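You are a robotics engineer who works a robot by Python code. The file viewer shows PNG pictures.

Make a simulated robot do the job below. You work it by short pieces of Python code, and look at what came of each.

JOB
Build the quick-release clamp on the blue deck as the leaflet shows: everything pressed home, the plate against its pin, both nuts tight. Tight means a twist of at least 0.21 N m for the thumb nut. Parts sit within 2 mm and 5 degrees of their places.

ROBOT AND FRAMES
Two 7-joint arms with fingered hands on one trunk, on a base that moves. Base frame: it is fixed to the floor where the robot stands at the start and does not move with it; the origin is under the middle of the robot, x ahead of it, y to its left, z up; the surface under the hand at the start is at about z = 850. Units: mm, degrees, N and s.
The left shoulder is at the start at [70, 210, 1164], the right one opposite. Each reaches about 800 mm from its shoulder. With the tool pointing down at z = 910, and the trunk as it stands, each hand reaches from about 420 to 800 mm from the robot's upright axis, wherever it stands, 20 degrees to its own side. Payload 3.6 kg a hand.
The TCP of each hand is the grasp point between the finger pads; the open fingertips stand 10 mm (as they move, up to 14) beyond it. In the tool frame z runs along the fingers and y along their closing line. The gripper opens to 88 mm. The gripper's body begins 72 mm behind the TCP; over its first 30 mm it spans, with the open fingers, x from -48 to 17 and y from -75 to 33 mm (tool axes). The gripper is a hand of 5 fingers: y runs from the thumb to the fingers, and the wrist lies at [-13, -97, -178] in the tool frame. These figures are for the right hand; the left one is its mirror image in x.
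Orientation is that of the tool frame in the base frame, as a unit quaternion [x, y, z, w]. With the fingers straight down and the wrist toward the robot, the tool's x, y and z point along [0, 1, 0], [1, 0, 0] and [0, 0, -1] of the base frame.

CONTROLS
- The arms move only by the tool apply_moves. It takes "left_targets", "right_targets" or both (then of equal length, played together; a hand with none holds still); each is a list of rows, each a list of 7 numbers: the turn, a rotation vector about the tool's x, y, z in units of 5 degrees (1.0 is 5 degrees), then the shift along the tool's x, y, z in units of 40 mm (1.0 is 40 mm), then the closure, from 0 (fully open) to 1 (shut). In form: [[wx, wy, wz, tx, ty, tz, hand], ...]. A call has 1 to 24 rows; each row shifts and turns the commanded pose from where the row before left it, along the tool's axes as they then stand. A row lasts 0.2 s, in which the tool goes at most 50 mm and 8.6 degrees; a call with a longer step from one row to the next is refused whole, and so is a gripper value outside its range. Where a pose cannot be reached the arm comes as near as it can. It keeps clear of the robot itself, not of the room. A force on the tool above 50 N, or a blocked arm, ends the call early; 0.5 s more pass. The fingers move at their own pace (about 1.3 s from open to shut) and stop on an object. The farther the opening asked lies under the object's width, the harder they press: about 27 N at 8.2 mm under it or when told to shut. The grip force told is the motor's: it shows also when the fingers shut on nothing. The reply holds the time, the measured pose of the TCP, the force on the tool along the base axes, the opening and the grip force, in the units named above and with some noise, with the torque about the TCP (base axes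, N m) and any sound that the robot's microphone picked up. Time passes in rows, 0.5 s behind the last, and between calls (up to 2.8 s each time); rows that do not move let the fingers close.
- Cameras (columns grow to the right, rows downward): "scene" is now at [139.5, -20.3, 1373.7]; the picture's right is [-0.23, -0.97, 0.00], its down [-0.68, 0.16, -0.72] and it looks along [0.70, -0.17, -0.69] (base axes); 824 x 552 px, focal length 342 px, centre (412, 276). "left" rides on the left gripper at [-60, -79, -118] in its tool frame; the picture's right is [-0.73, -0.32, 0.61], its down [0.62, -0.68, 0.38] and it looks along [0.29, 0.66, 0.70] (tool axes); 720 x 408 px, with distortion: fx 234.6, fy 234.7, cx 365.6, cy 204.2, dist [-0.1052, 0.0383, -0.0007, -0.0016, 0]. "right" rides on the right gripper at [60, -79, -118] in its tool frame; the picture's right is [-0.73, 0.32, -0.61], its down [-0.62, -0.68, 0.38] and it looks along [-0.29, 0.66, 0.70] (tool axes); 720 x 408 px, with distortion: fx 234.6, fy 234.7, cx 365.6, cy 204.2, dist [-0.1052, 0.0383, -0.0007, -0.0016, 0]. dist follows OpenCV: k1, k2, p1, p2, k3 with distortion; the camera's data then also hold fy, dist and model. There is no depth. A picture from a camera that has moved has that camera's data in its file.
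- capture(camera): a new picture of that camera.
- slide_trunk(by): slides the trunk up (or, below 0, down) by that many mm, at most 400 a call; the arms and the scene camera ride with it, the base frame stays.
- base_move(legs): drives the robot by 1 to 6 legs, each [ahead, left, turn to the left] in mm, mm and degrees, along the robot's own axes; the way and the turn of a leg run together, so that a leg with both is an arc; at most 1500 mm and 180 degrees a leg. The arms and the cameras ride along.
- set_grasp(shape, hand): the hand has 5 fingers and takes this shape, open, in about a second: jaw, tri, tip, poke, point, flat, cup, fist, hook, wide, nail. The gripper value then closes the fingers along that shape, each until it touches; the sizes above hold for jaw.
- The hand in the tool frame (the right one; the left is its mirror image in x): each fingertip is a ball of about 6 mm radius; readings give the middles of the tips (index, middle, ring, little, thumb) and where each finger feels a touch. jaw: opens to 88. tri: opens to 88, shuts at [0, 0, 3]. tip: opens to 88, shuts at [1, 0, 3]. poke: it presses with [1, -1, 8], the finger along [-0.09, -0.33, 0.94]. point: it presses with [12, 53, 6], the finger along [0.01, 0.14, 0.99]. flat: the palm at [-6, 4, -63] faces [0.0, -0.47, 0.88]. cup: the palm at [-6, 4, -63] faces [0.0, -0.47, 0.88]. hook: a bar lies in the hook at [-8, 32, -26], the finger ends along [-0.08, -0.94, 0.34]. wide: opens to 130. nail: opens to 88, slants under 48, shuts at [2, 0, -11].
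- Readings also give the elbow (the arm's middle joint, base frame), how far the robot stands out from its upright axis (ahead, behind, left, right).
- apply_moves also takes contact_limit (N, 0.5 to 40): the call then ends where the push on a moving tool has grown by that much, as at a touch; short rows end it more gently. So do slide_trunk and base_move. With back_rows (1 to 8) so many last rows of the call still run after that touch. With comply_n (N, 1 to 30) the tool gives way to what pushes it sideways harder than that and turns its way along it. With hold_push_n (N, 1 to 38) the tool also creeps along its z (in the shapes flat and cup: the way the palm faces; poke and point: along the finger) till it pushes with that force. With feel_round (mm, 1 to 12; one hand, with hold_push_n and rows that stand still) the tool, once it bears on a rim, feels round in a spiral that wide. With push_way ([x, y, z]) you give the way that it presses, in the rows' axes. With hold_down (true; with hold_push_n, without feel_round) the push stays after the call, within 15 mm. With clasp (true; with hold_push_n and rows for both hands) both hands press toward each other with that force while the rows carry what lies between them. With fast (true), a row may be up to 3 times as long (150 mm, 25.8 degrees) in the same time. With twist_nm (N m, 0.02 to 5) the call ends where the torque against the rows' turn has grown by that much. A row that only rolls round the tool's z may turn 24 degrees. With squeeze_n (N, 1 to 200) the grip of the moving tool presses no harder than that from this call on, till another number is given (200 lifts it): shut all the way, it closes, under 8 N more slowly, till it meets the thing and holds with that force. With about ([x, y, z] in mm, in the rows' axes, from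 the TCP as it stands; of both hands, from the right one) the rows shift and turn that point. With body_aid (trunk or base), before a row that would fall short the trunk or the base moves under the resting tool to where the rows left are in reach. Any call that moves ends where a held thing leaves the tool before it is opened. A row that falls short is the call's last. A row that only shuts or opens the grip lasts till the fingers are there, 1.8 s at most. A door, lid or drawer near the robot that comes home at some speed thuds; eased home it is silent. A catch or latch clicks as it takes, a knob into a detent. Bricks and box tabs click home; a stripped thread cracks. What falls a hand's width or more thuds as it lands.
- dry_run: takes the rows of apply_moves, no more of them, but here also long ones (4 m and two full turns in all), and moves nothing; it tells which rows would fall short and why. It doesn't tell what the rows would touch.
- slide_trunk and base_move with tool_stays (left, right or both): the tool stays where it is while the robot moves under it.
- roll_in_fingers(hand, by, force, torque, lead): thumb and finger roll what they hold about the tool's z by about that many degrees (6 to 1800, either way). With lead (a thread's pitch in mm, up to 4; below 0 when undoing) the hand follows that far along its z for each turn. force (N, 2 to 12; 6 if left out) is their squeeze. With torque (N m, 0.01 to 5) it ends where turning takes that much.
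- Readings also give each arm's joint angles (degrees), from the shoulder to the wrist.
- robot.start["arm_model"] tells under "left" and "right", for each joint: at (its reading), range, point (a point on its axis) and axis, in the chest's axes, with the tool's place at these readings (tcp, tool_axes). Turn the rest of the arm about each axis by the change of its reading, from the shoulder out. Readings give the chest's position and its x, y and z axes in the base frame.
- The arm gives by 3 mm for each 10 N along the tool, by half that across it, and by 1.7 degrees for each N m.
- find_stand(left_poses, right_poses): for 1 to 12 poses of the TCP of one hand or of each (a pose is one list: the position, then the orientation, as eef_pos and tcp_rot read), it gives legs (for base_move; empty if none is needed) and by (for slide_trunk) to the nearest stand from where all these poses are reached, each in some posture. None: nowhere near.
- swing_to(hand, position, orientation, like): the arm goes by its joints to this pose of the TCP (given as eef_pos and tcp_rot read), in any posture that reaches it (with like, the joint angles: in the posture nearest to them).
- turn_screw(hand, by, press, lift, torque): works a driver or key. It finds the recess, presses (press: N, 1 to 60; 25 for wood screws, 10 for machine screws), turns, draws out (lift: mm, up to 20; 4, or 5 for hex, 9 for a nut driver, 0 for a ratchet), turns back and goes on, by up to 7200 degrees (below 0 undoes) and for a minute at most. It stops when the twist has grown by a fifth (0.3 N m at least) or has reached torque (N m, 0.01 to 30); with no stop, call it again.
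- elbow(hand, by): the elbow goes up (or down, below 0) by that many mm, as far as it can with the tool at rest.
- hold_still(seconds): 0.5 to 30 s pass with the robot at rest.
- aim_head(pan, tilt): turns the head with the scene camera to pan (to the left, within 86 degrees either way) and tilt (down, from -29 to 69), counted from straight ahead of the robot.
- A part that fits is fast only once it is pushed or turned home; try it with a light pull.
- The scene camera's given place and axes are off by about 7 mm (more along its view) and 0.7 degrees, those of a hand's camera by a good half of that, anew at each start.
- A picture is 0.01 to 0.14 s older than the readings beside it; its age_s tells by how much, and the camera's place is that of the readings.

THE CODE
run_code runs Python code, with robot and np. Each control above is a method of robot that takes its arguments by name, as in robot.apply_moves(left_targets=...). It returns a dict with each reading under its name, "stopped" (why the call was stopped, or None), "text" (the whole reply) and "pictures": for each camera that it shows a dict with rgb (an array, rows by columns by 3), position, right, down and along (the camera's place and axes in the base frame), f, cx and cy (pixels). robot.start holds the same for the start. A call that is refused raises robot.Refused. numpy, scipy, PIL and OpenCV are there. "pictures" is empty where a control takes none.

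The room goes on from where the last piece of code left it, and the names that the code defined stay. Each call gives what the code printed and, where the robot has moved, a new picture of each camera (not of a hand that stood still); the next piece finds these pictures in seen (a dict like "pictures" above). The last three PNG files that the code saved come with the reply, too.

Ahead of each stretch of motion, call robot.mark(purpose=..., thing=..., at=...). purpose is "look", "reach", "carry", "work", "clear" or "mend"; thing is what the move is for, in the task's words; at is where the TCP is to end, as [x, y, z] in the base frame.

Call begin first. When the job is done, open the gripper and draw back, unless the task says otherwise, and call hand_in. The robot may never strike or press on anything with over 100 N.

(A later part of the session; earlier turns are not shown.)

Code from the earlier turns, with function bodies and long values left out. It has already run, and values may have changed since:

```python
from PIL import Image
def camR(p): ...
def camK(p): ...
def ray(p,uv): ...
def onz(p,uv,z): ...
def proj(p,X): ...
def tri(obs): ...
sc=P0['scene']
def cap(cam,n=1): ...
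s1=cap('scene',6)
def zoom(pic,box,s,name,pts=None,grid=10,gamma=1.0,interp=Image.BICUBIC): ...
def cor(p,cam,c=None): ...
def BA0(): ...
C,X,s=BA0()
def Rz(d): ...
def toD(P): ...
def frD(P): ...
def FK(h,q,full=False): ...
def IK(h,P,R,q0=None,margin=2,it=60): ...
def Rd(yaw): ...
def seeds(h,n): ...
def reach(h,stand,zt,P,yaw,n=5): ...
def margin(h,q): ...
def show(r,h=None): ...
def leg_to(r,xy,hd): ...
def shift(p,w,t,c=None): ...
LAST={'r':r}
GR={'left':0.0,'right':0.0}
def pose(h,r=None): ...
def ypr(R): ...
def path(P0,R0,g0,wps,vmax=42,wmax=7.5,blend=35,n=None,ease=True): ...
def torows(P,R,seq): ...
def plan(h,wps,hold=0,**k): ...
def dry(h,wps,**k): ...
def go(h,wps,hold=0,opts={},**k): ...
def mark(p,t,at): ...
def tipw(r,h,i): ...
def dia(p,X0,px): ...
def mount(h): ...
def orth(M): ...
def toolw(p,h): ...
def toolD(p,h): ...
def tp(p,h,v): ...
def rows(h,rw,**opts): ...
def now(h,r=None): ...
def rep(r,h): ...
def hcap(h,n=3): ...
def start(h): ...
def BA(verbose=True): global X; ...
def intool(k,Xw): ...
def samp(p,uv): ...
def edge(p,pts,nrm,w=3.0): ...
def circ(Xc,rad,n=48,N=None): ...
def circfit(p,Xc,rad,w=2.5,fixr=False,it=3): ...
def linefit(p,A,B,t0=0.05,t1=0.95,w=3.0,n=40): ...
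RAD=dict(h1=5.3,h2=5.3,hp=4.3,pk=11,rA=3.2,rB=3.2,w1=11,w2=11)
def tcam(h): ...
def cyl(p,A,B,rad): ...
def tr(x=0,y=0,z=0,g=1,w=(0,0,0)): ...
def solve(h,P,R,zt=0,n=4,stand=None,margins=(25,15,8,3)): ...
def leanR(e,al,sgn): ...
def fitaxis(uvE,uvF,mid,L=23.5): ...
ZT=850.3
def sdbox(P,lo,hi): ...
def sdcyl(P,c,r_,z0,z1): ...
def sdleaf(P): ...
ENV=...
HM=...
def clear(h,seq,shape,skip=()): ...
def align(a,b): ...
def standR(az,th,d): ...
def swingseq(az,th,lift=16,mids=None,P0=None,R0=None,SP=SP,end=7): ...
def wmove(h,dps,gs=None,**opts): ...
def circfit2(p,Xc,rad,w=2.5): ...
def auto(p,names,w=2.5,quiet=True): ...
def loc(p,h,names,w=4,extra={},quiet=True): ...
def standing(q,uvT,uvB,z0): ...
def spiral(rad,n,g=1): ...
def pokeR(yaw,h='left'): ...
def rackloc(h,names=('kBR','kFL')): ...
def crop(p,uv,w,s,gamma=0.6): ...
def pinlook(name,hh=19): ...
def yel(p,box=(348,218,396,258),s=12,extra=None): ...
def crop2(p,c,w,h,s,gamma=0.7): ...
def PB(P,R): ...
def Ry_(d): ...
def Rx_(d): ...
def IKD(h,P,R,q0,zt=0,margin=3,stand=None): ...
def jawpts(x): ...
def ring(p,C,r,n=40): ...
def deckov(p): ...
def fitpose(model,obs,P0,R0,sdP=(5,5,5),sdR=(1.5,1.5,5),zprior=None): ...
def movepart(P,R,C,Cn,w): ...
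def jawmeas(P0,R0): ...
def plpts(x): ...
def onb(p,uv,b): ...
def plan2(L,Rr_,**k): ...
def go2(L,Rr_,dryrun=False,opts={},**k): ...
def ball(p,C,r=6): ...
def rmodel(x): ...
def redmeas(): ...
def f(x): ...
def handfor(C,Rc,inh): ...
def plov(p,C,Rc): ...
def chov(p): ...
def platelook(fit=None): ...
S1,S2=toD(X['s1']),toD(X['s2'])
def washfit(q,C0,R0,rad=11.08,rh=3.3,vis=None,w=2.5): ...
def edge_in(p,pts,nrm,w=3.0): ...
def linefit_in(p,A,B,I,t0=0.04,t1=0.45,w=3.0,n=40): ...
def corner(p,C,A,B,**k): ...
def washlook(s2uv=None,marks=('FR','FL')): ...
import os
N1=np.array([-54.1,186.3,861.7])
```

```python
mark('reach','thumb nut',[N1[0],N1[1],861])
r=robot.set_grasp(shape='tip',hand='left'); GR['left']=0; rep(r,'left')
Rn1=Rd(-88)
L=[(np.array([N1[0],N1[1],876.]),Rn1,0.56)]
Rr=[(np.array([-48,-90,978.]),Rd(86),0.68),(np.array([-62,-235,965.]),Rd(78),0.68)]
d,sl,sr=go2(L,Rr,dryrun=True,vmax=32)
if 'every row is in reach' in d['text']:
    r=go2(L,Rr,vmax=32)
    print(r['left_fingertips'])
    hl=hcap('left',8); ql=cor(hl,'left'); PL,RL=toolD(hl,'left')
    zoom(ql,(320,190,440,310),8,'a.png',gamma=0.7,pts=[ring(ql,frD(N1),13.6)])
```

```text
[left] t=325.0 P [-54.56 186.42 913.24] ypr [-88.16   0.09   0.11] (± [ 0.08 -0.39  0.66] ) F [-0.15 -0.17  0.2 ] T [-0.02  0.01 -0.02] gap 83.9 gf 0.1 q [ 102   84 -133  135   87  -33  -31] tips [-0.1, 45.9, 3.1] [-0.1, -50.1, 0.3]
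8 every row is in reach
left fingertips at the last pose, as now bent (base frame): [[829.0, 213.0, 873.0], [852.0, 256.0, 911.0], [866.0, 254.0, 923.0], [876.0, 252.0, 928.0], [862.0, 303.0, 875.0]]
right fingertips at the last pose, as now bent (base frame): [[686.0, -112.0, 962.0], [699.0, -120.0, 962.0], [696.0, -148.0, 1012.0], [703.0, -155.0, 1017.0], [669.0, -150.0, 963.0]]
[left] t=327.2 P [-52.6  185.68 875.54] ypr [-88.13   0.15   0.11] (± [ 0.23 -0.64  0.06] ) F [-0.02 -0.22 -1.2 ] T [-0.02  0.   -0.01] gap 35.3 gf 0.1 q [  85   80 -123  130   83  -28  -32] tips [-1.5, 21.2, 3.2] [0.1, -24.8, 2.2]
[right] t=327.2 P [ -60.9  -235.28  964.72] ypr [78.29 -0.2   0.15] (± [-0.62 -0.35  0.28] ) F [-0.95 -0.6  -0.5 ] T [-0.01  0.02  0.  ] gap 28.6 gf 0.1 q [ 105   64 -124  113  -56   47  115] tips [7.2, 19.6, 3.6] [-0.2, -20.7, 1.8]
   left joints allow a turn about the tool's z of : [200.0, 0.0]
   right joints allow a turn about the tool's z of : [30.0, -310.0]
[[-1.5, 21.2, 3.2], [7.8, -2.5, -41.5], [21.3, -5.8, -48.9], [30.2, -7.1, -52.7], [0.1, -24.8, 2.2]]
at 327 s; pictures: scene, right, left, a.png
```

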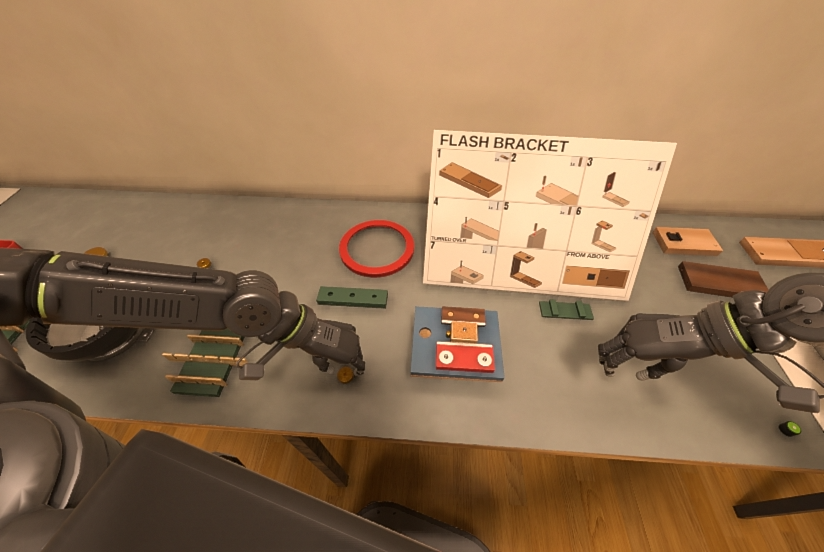

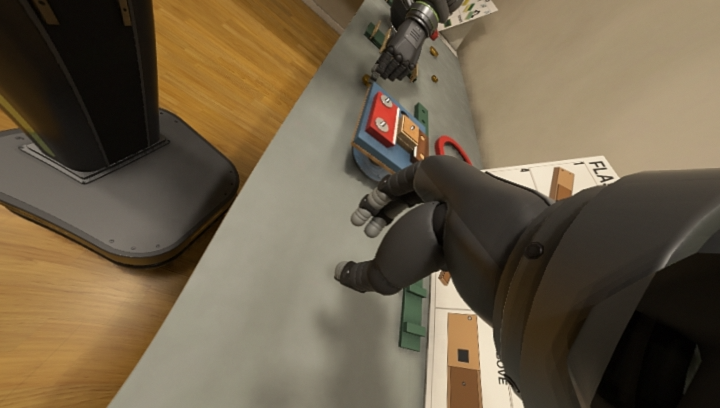

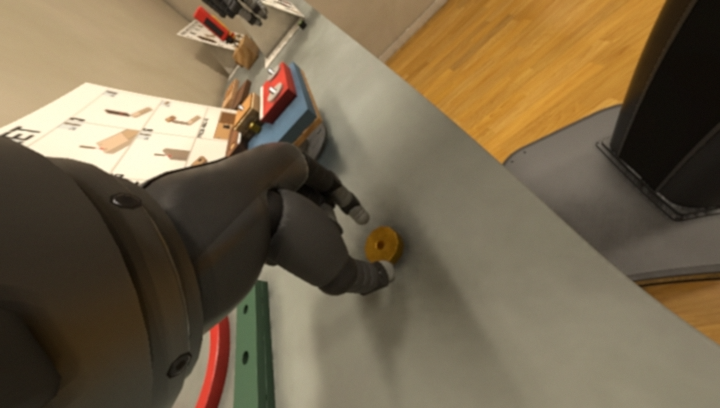

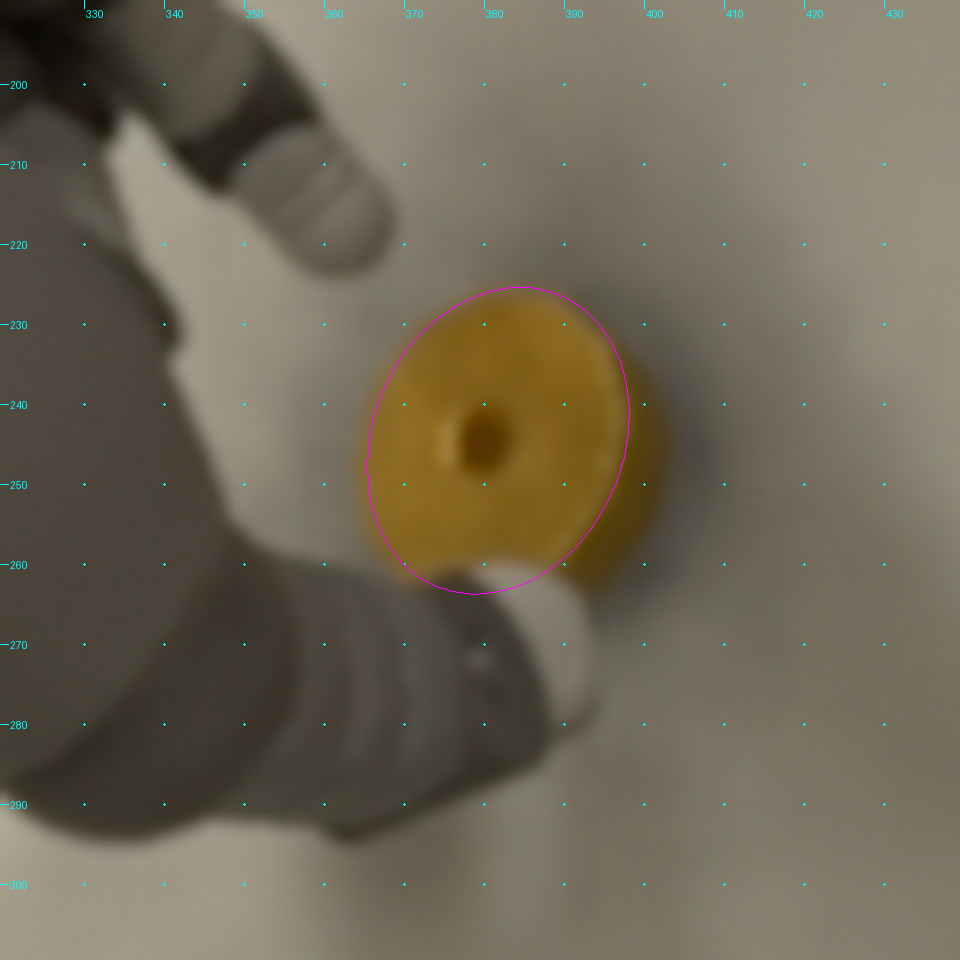

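```python
uv,Xc,r_,e=circfit(ql,frD(N1+[0.5,0.8,0]),13.6,2.5); print(uv,toD(Xc),r_,e, RL.T@(toD(Xc)-PL))
for uv in [(380.3,244.8)]:
    for zz in (861.2,861.7,862.5):
        Xp=toD(onz(ql,uv,zz)); print(zz,Xp,RL.T@(Xp-PL))
s=cap('scene',8); qs=loc(s,'scene',['FL','BL','pk'],w=3)[0]
hr_=hcap('right',8); qr,PR,RR=loc(hr_,'right',['FR','FL'],w=4)
zoom(qs,(330,355,370,390),20,'b.png',gamma=0.6,pts=[ring(qs,frD(N1),13.6)])
zoom(qr,(345,50,405,140),10,'c.png',gamma=0.6,pts=cyl(qr,frD([N1[0],N1[1],ZT+3.5]),frD(N1),13.6))
print(PL)
```

```text
[380.23 244.84] [-53.29 186.4  861.7 ] 13.746087621981811 0.0911239047407834 [-0.69 -0.72 13.84]
861.2 [-53.12 186.1  861.2 ] [-0.53 -0.4  14.34]
861.7 [-53.35 186.41 861.7 ] [-0.75 -0.72 13.84]
862.5 [-53.72 186.9  862.5 ] [-1.1  -1.23 13.04]
loc ['FL', 'BL', 'pk'] shift [ 0.02  0.02 -0.01] res 0.05
loc ['FR', 'FL'] shift [-0.53  0.26  0.02] res 0.12
[-52.6  185.68 875.54]
at 327 s; pictures: b.png, c.png
```

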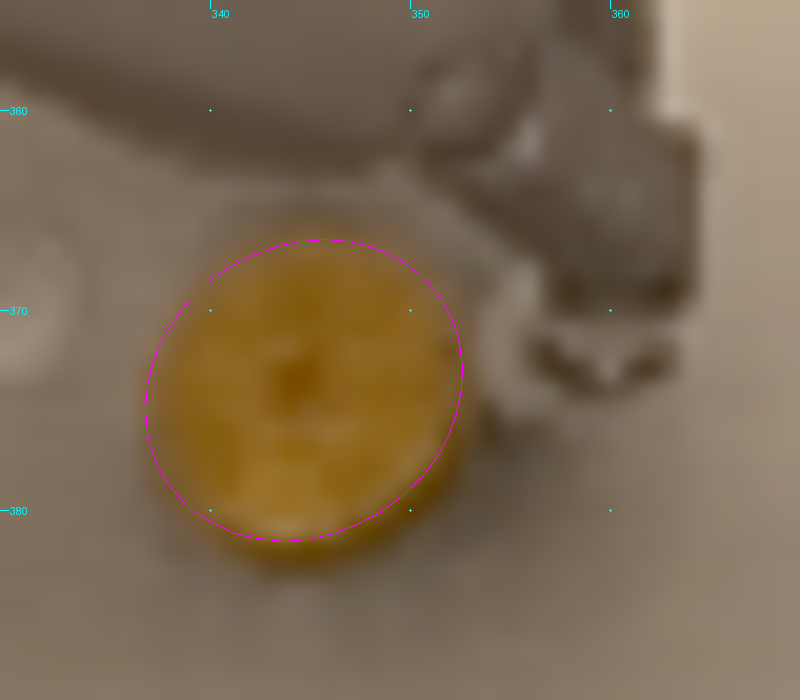

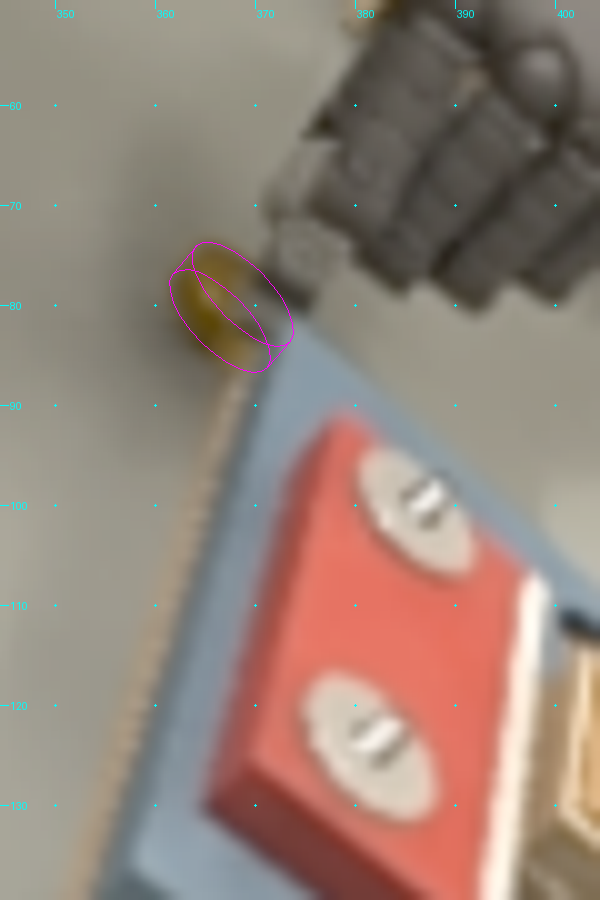

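```python
r=rows('left',[tr(y=0.4,z=8,g=0.56),tr(y=0.2,z=6.5,g=0.56)])
hl2_=hcap('left',8); ql2=cor(hl2_,'left'); PL2,RL2=toolD(hl2_,'left'); print(PL2)
uv,Xc,r_,e=circfit(ql2,frD(PL2+RL2@[-0.7,-1.3,-0.7]),13.7,2.5); print(uv,toD(Xc),r_,e, RL2.T@(toD(Xc)-PL2))
zoom(ql2,(320,190,440,310),8,'a.png',gamma=0.7,pts=[ring(ql2,Xc,r_)])
print(r['left_fingertips'])
```

```text
[left] t=328.1 P [-54.07 185.29 860.96] ypr [-88.13   0.17   0.09] (± [-0.06 -0.42  0.14] ) F [ 1.15 -0.72  0.7 ] T [ 0.01  0.01 -0.03] gap 38.5 gf 0.1 q [  82   79 -124  129   81  -26  -31] tips [0.6, 25.8, 3.3] [-0.4, -26.3, 3.6]
   left joints allow a turn about the tool's z of : [200.0, 0.0]
[-54.07 185.29 860.96]
[366.88 239.94] [-54.01 186.16 861.66] 13.775833155952531 0.13552064833163602 [ 0.09 -0.88 -0.7 ]
[[0.6, 25.8, 3.3], [7.2, -3.0, -38.4], [22.2, -6.0, -46.8], [29.8, -6.7, -52.8], [-0.4, -26.3, 3.6]]
at 328 s; pictures: scene, left, a.png
```

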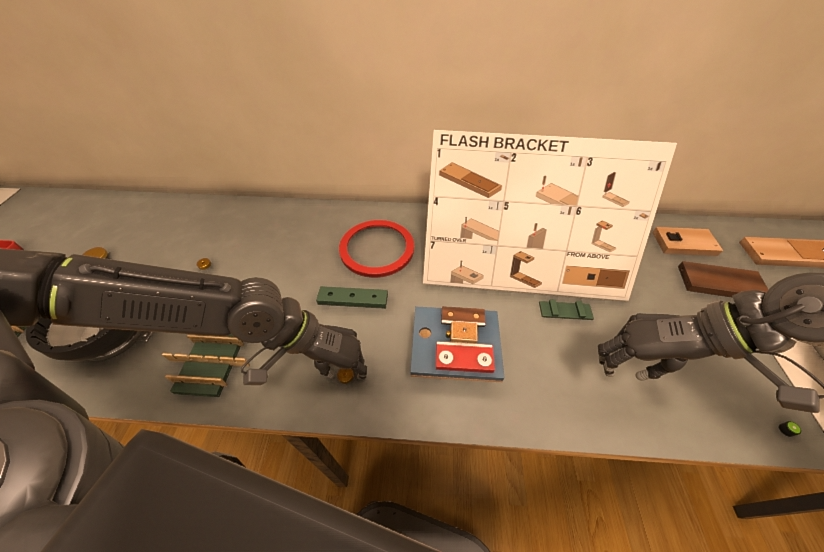

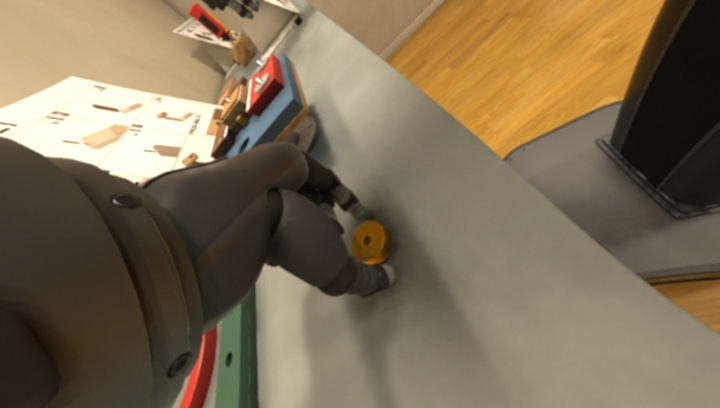

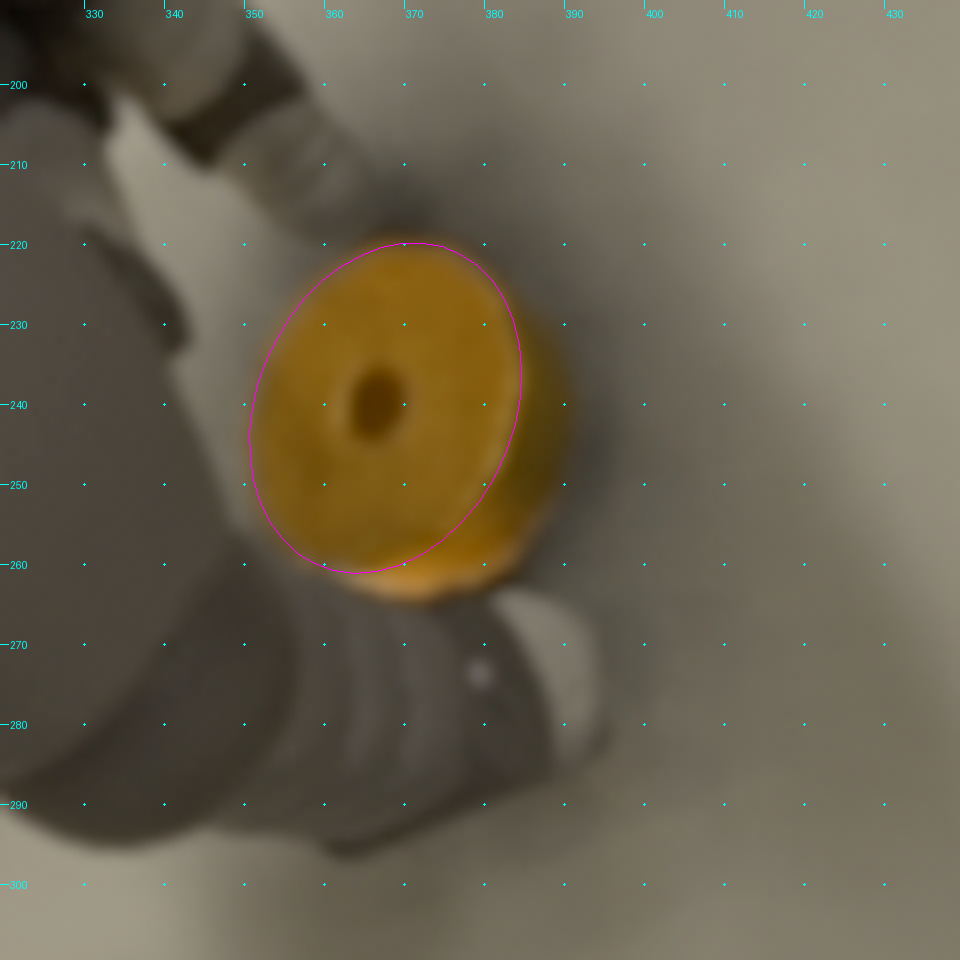

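```python
r=rows('left',[tr(g=1)],squeeze_n=7)
hl3_=hcap('left',8); ql3=cor(hl3_,'left'); PL3,RL3=toolD(hl3_,'left')
uv,Xc,r_,e=circfit(ql3,frD(PL3+RL3@[0,-1,-0.7]),13.7,2.5); print(uv,toD(Xc),r_,e, RL3.T@(toD(Xc)-PL3))
zoom(ql3,(330,200,410,290),10,'a.png',gamma=0.7,pts=[ring(ql3,Xc,r_)])
if r['left_finger_gap']>20:
    mark('carry','thumb nut',[-42.4,-41.65,955])
    r=wmove('left',[[0,0,6],[0,0,18]])
    hl4_=hcap('left',8); ql4=cor(hl4_,'left'); PL4,RL4=toolD(hl4_,'left')
    uv,Xc,r_,e=circfit(ql4,frD(PL4+RL4@[0,-1,-0.7]),13.7,2.5); print(uv,toD(Xc),r_,e, RL4.T@(toD(Xc)-PL4))
    zoom(ql4,(330,200,410,290),10,'b.png',gamma=0.7,pts=[ring(ql4,Xc,r_)])
```

```text
[left] t=329.7 P [-54.06 185.4  860.87] ypr [-88.11   0.14   0.15] (± [-0.01 -0.39  0.13] ) F [ 0.44  0.5  -0.2 ] T [-0.   -0.02  0.01] gap 22.4 gf 6.9 q [  82   79 -124  129   81  -26  -31] tips [0.6, 17.5, 2.8] [0.8, -16.9, 2.5]
   left_mean force : [-0.01, 0.1, -0.04]
   left_touch : [[1.3, 14.3, 2.8], None, None, None, [-1.0, -13.3, 2.2]]
   right_mean force : [0.11, -0.01, -0.18]
   left joints allow a turn about the tool's z of : [200.0, 0.0]
[365.53 239.02] [-53.31 185.05 861.57] 13.798620083721595 0.09349404147427239 [ 0.74  0.37 -0.7 ]
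[left] t=330.7 P [-55.17 185.45 879.46] ypr [-88.11   0.15   0.14] (± [-0.37 -0.28  0.94] ) F [-0.61 -0.35 -0.4 ] T [-0.04 -0.01  0.02] gap 22.4 gf 7.0 q [  84   81 -122  131   83  -29  -31] tips [0.6, 17.5, 2.8] [0.8, -16.9, 2.5]
   left_touch : [[1.7, 14.6, 3.1], None, None, None, [-1.3, -13.3, 2.2]]
   left joints allow a turn about the tool's z of : [200.0, -10.0]
[365.38 239.1 ] [-54.29 185.08 880.16] 13.817555179734155 0.08189093652533404 [ 0.86  0.39 -0.7 ]
at 331 s; pictures: scene, left, a.png, b.png
```

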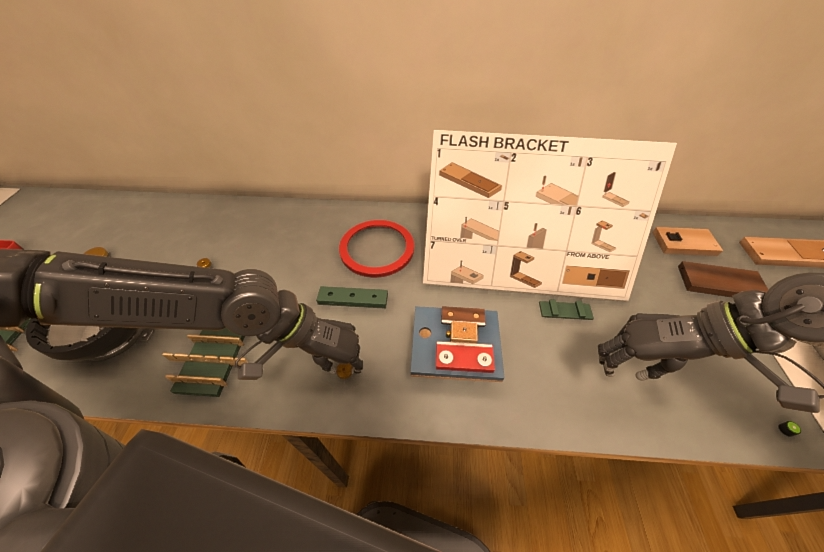

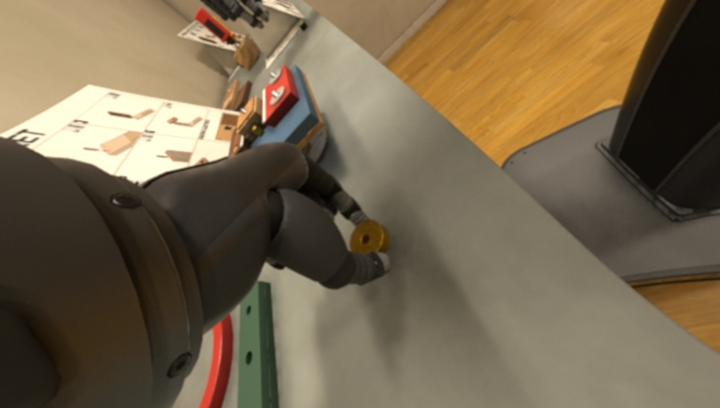

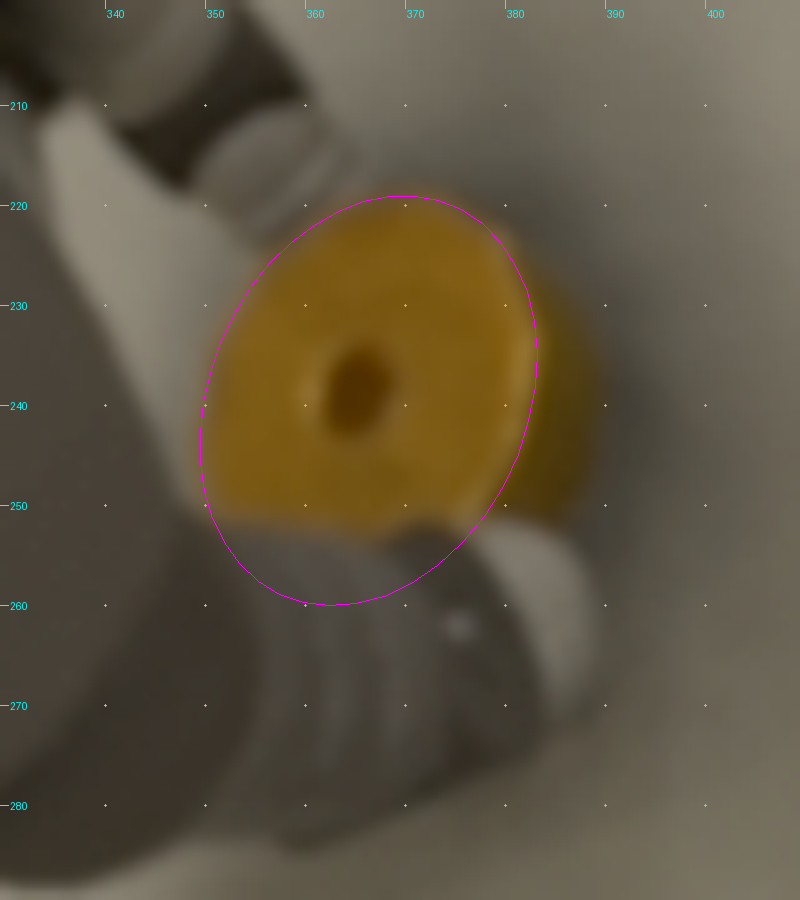

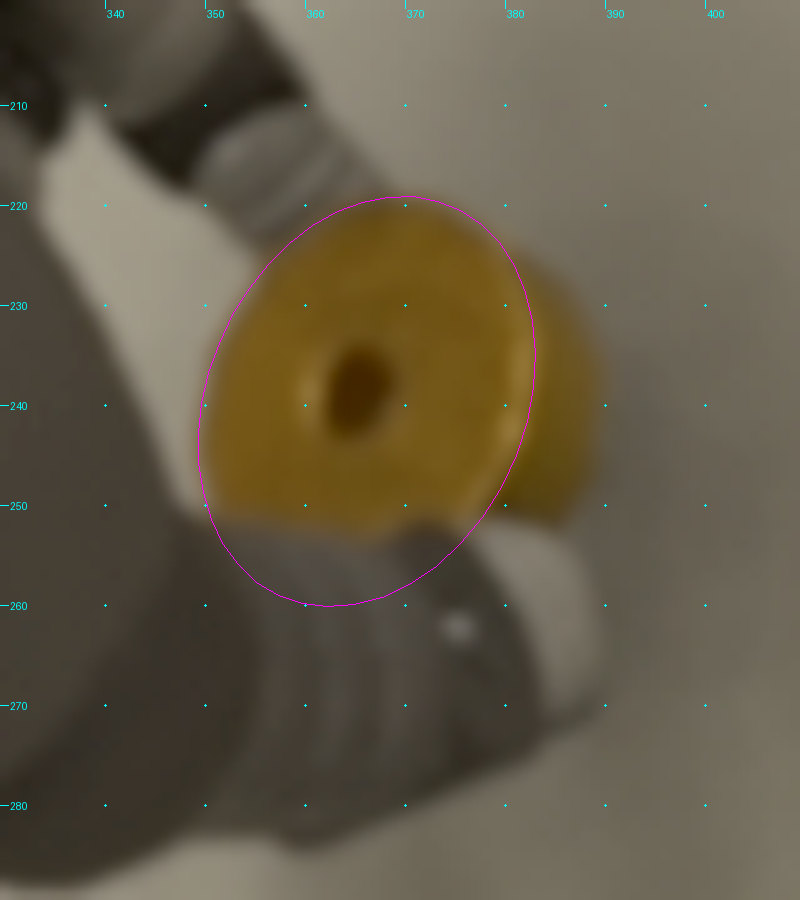

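```python
NinH=np.array([0.85,0.4,-0.7])
def ntgt(S,z,R=None):
    R=Rn1 if R is None else R
    t=np.array([S[0],S[1],0.])-R@np.r_[NinH[:2],0]; t[2]=z; return t
tgt=ntgt(S2,954.5)
wp=[(np.array([-52,160,945.]),Rn1,1),(np.array([-47,95,972.]),Rn1,1),(tgt+[0,12,14],Rn1,1),(tgt,Rn1,1)]
d=dry('left',wp,vmax=36); rw,seq=plan('left',wp,vmax=36); print(np.array([s_[0] for s_ in seq]))
def nutlook(marks=('FL','pk'),S='s2'):
    h=hcap('left',8); s=cap('scene',8); hr_=hcap('right',8)
    q,P,R=loc(h,'left',list(marks),w=5); qs=loc(s,'scene',['FL','FR'],w=3)[0]; qr=loc(hr_,'right',['FR','FL'],w=4)[0]
    C=P+R@NinH; out=[]
    for p_,w_ in ((q,2.5),(qs,2),(qr,2)):
        uv,Xc,r_,e=circfit(p_,frD(C),13.8,w_,fixr=True); out.append((p_,uv)); print('  nut',toD(Xc),uv,round(e,2))
    print('hand',P,ypr(R),'nut by model',C,'tri',toD(tri(out)[0]),'stud',toD(X[S]))
    for p_,n,w_,k in ((q,'a.png',45,10),(qs,'b.png',28,16),(qr,'c.png',28,16)):
        uv=np.ravel(proj(p_,frD(C-[0,0,6])))
        zoom(p_,(uv[0]-w_,uv[1]-w_,uv[0]+w_,uv[1]+w_),k,n,gamma=0.65,pts=[ring(p_,frD(C),13.8),ring(p_,frD(C),3)]+cyl(p_,X[S]+[0,0,-7],X[S],3))
    return q,qs,qr,P,R
if 'every row is in reach' in d['text']:
    mark('carry','thumb nut',tgt)
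    r=go('left',wp,vmax=36)
    q,qs,qr,P,R=nutlook()
```

```text
9 rows
every row is in reach
left fingertips at the last pose, as now bent (base frame): [[766.0, 24.0, 952.0], [779.0, 40.0, 1005.0], [793.0, 38.0, 1010.0], [802.0, 35.0, 1014.0], [777.0, 56.0, 953.0]]
[[-54.29 178.39 897.63]
 [-52.62 164.03 929.15]
 [-50.54 140.62 951.81]
 [-48.18 108.61 965.08]
 [-46.45  74.45 970.8 ]
 [-45.32  39.12 970.43]
 [-44.26   3.68 969.43]
 [-43.3  -30.47 965.72]
 [-43.27 -41.28 954.5 ]]
[left] t=333.8 P [-40.91 -40.53 954.06] ypr [-87.62  -0.02  -0.03] (± [ 0.02 -0.03 -0.26] ) F [ 0.59  0.67 -0.5 ] T [-0.02 -0.04  0.  ] gap 23.6 gf 7.2 q [  86   38 -105  124   65  -42   21] tips [0.6, 17.5, 2.8] [0.8, -16.9, 2.5]
   left_touch : [[0.7, 13.5, 3.1], None, None, None, [-0.2, -12.4, 2.3]]
   left joints allow a turn about the tool's z of : [170.0, -150.0]
Traceback (most recent call last):
  File "code200", line 10, in nutlook
    q,P,R=loc(h,'left',list(marks),w=5); qs=loc(s,'scene',['FL','FR'],w=3)[0]; qr=loc(hr_,'right',['FR','FL'],w=4)[0]
          ~~~^^^^^^^^^^^^^^^^^^^^^^^^^^
  File "code52", line 37, in loc
    so=least_squares(f,np.zeros(6),loss='soft_l1'); raw=shift(p,so.x[:3],so.x[3:]); q=cor(raw,h)
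  File "code52", line 36, in f
    def f(x): return np.r_[((proj(cor(shift(p,x[:3],x[3:]),h),A)-U)/0.35).ravel(),x/[.08,.08,.08,.8,.8,.8]]
                             ~~~~^^^^^^^^^^^^^^^^^^^^^^^^^^^^^^^
  File "code2", line 18, in proj
    X=np.atleast_2d(np.array(X,float)); c=(X-np.array(p['position']))@camR(p).T
                                           ~^~~~~~~~~~~~~~~~~~~~~~~~
ValueError: operands could not be broadcast together with shapes (1,0) (3,)
at 334 s; pictures: scene, left
```

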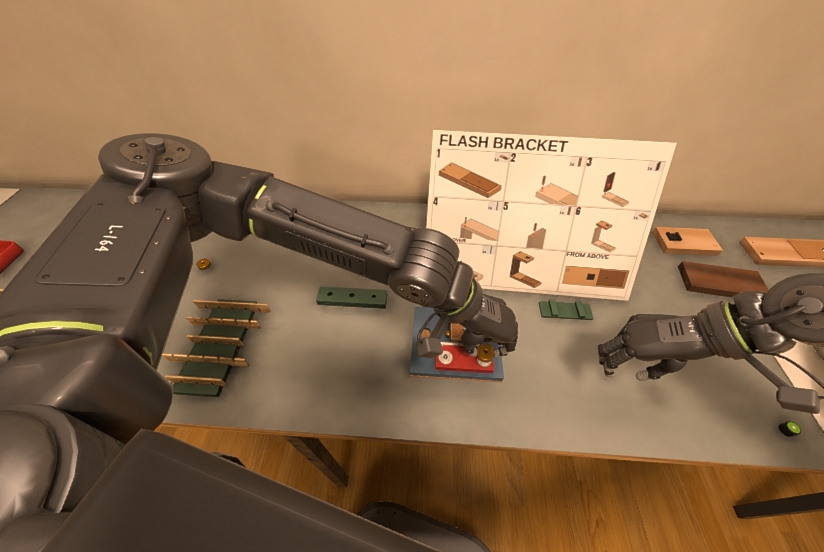

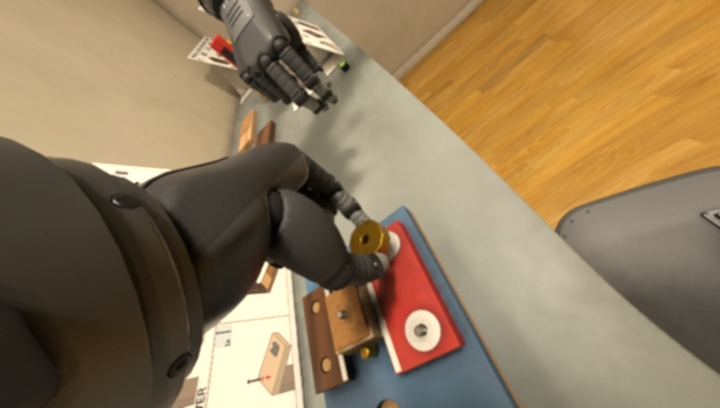

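```python
h=hcap('left',8); q,P,R=loc(h,'left',['FR'],w=5); print(P)
zoom(q,(385,195,455,365),6,'a.png',gamma=0.8,pts=[ring(q,X['s1']+[0,0,-7],11.1),ring(q,X['s2']+[0,0,-7],11.1)]+cyl(q,X['s1']+[0,0,-7],X['s1'],3)+[proj(q,X['FR'])])
zoom(q,(400,308,446,354),20,'b.png',gamma=0.8,pts=[ring(q,X['s1']+[0,0,-7],11.1)]+cyl(q,X['s1']+[0,0,-7],X['s1'],3))
```

```text
loc ['FR'] shift [-0.7  -0.29  0.03] res 0.06
[-41.66 -40.84 954.08]
at 334 s; pictures: a.png, b.png
```

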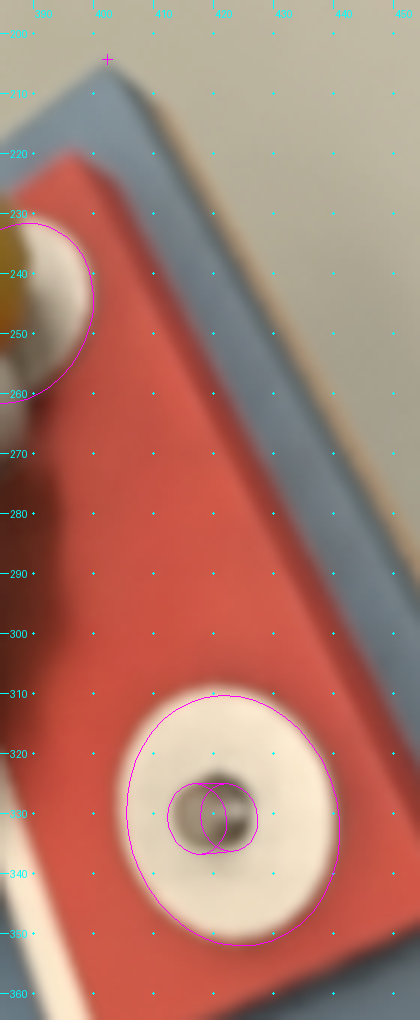

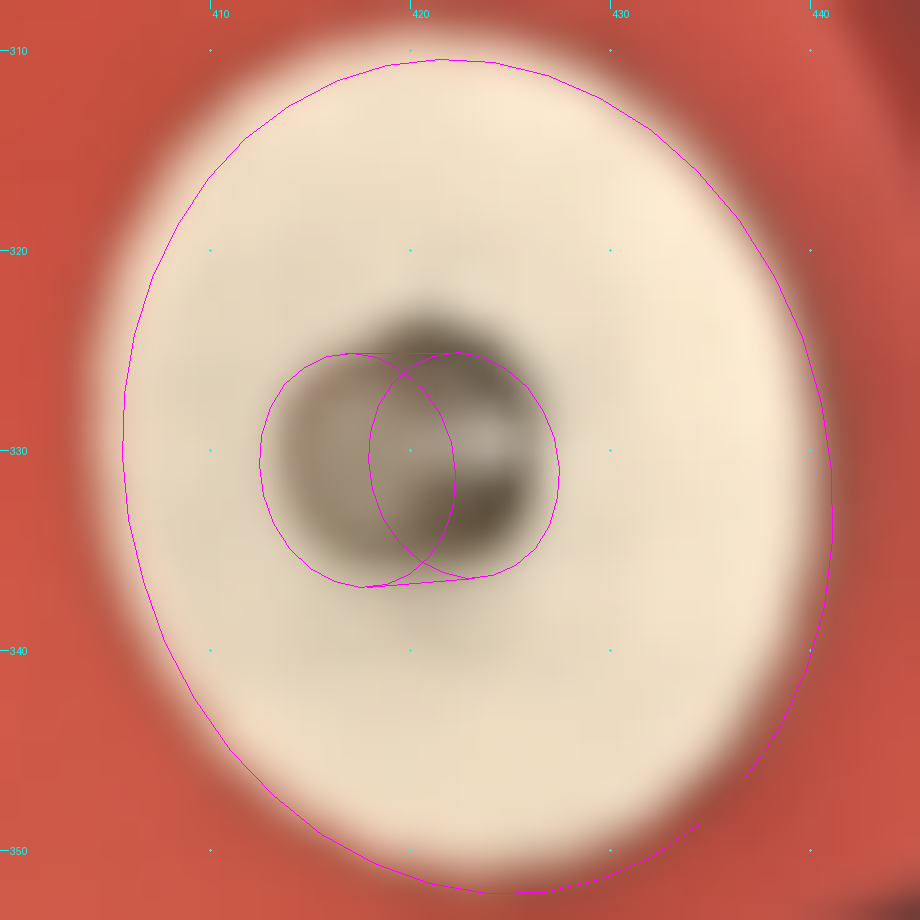

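```python
for nm,S in (('wa1','s1'),('wa2','s2')):
    ob=[]
    for p_ in (qs,qr):
        uv,Xc,r_,e=circfit(p_,X[S]+[0,0,-7],11.1,2); print(nm,toD(Xc),round(r_,2),round(e,2)); ob.append((p_,uv))
    print(' tri',toD(tri(ob)[0]),toD(X[S]))
uv,Xc,r_,e=circfit(q,X['s1']+[0,0,-7],11.1,2); print('left',toD(Xc),r_,e)
```

```text
wa1 [-42.48  17.87 930.89] 11.1 0.09
wa1 [-42.56  20.48 930.89] 11.15 0.1
 tri [-43.2   17.96 932.15] [-42.87  18.39 937.89]
wa2 [-41.86 -42.13 931.02] 11.08 0.09
wa2 [-41.84 -39.82 931.02] 11.11 0.16
 tri [-42.53 -41.88 932.26] [-42.4  -41.65 938.02]
left [-42.5   17.47 930.89] 11.152359549149379 0.09700133279638304
at 334 s; pictures: none, as the robot has not moved
```

```python
X['wa1']=frD([-42.85,17.8,931.7]); RAD['wa1']=11.1
X['wa2']=frD([-42.3,-42.0,931.7]); RAD['wa2']=11.1
def nutlook(marks=('FR','wa1'),S='s2',ms=('FL','FR','wa1'),mr=('FR','FL','wa1'),lex={}):
    h=hcap('left',8); s=cap('scene',8); hr_=hcap('right',8)
    q,P,R=loc(h,'left',list(marks),w=5,extra=lex); qs=loc(s,'scene',list(ms),w=2.5)[0]; qr=loc(hr_,'right',list(mr),w=3)[0]
    C=P+R@NinH; out=[]
    for p_,w_ in ((q,2.5),(qs,2),(qr,2)):
        uv,Xc,r_,e=circfit(p_,frD(C),13.8,w_,fixr=True); out.append((p_,uv)); print('  nut',toD(Xc),uv,round(e,2))
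    print('hand',P,ypr(R),'nut by model',C,'tri',toD(tri(out)[0]),'stud',toD(X[S]))
    ims=[]
    for p_,n,w_,k in ((q,'a.png',40,7),(qs,'b.png',20,14),(qr,'c.png',20,14)):
        uv=np.ravel(proj(p_,frD(C-[0,0,6]))); bx=(uv[0]-w_,uv[1]-w_,uv[0]+w_,uv[1]+w_)
        zoom(p_,bx,k,'t.png',gamma=0.65,pts=[ring(p_,frD(C),13.8),ring(p_,frD(C),3)]+cyl(p_,X[S]+[0,0,-6.3],X[S],3)); a_=Image.open('t.png').copy()
        zoom(p_,bx,k,'t.png',gamma=0.65); ims.append((a_,Image.open('t.png').copy()))
    W_=Image.new('RGB',(560*3,1120))
    for i,(a_,b_) in enumerate(ims): W_.paste(a_,(560*i,0)); W_.paste(b_,(560*i,560))
    os.remove('t.png'); W_.save('a.png')
    return q,qs,qr,P,R
q,qs,qr,P,R=nutlook()
```

```text
loc ['FR', 'wa1'] shift [-0.76 -0.1   0.16] res 0.07
fail FR
loc ['FL', 'FR', 'wa1'] shift [ 0.14 -0.06 -0.15] res 0.21
loc ['FR', 'FL', 'wa1'] shift [-0.63  0.38 -0.09] res 0.17
  nut [-40.67 -40.96 954.91] [365.22 239.29] 0.13
  nut [-40.66 -40.82 954.91] [485.26 351.39] 0.06
  nut [-39.94 -38.66 954.91] [395.64 113.26] 0.16
hand [-41.72 -40.65 954.21] [-87.61  -0.02  -0.02] nut by model [-40.85 -41.01 954.91] tri [-40.9  -40.59 955.69] stud [-42.4  -41.65 938.02]
at 334 s; pictures: a.png
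```

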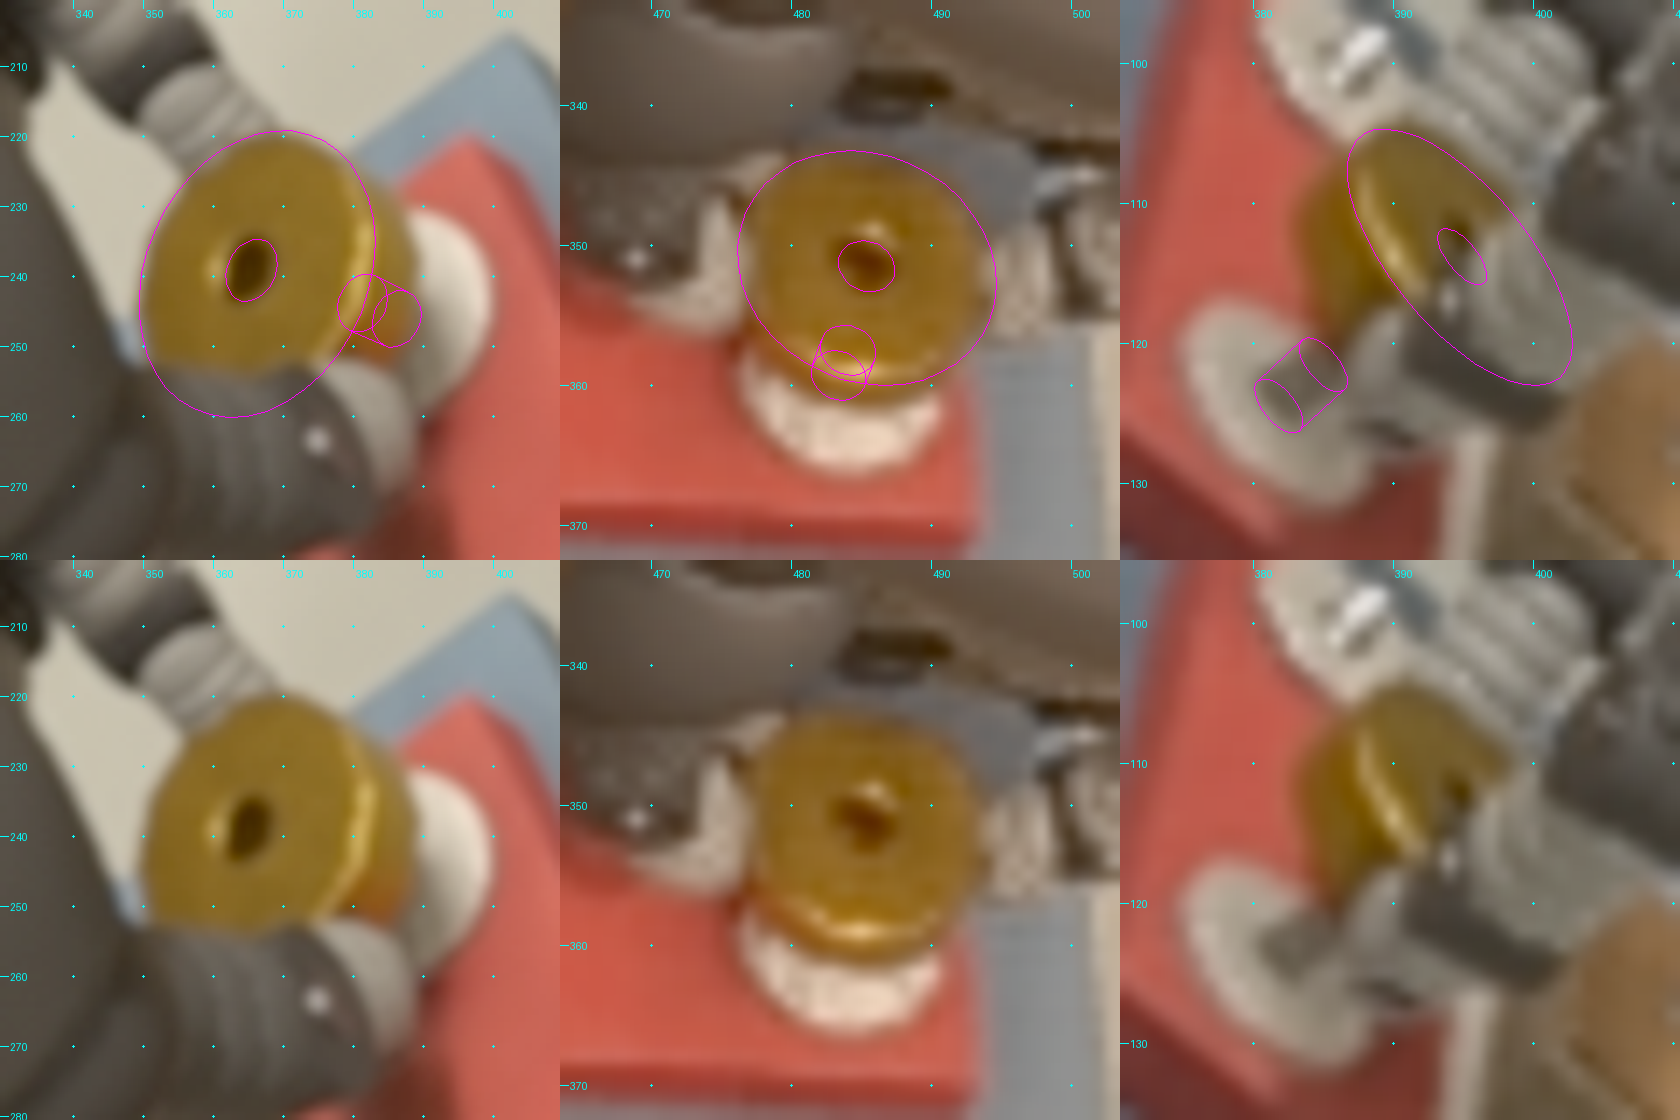

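```python
NinH=np.array([0.75,0.25,-1.1])
r=wmove('left',[[-1.5,-0.9,-2],[-1.5,-0.9,-4]])
q,qs,qr,P,R=nutlook()
```

```text
[left] t=334.7 P [-42.5  -42.3  949.95] ypr [-87.63   0.01  -0.06] (± [-0.61 -0.77  0.55] ) F [-0.56 -0.76 -0.7 ] T [-0.01  0.04 -0.01] gap 23.6 gf 7.2 q [  86   38 -105  124   64  -42   22] tips [0.6, 17.5, 2.8] [0.8, -16.9, 2.5]
   left_touch : [[0.0, 13.3, 3.1], None, None, None, [0.3, -12.9, 2.2]]
   left joints allow a turn about the tool's z of : [170.0, -150.0]
loc ['FR', 'wa1'] shift [-0.58  0.26  0.25] res 0.09
fail FR
loc ['FL', 'FR', 'wa1'] shift [ 0.06 -0.1   0.06] res 0.12
loc ['FR', 'FL', 'wa1'] shift [-0.16  0.4   0.28] res 0.17
  nut [-42.19 -42.02 951.29] [365.13 239.45] 0.12
  nut [-42.44 -42.37 951.29] [485.76 353.59] 0.1
  nut [-42.8  -41.54 951.29] [391.78 114.66] 0.15
hand [-43.11 -42.05 950.19] [-87.61  -0.03  -0.04] nut by model [-42.35 -42.27 951.29] tri [-42.63 -42.02 951.57] stud [-42.4  -41.65 938.02]
at 335 s; pictures: scene, left, a.png
```

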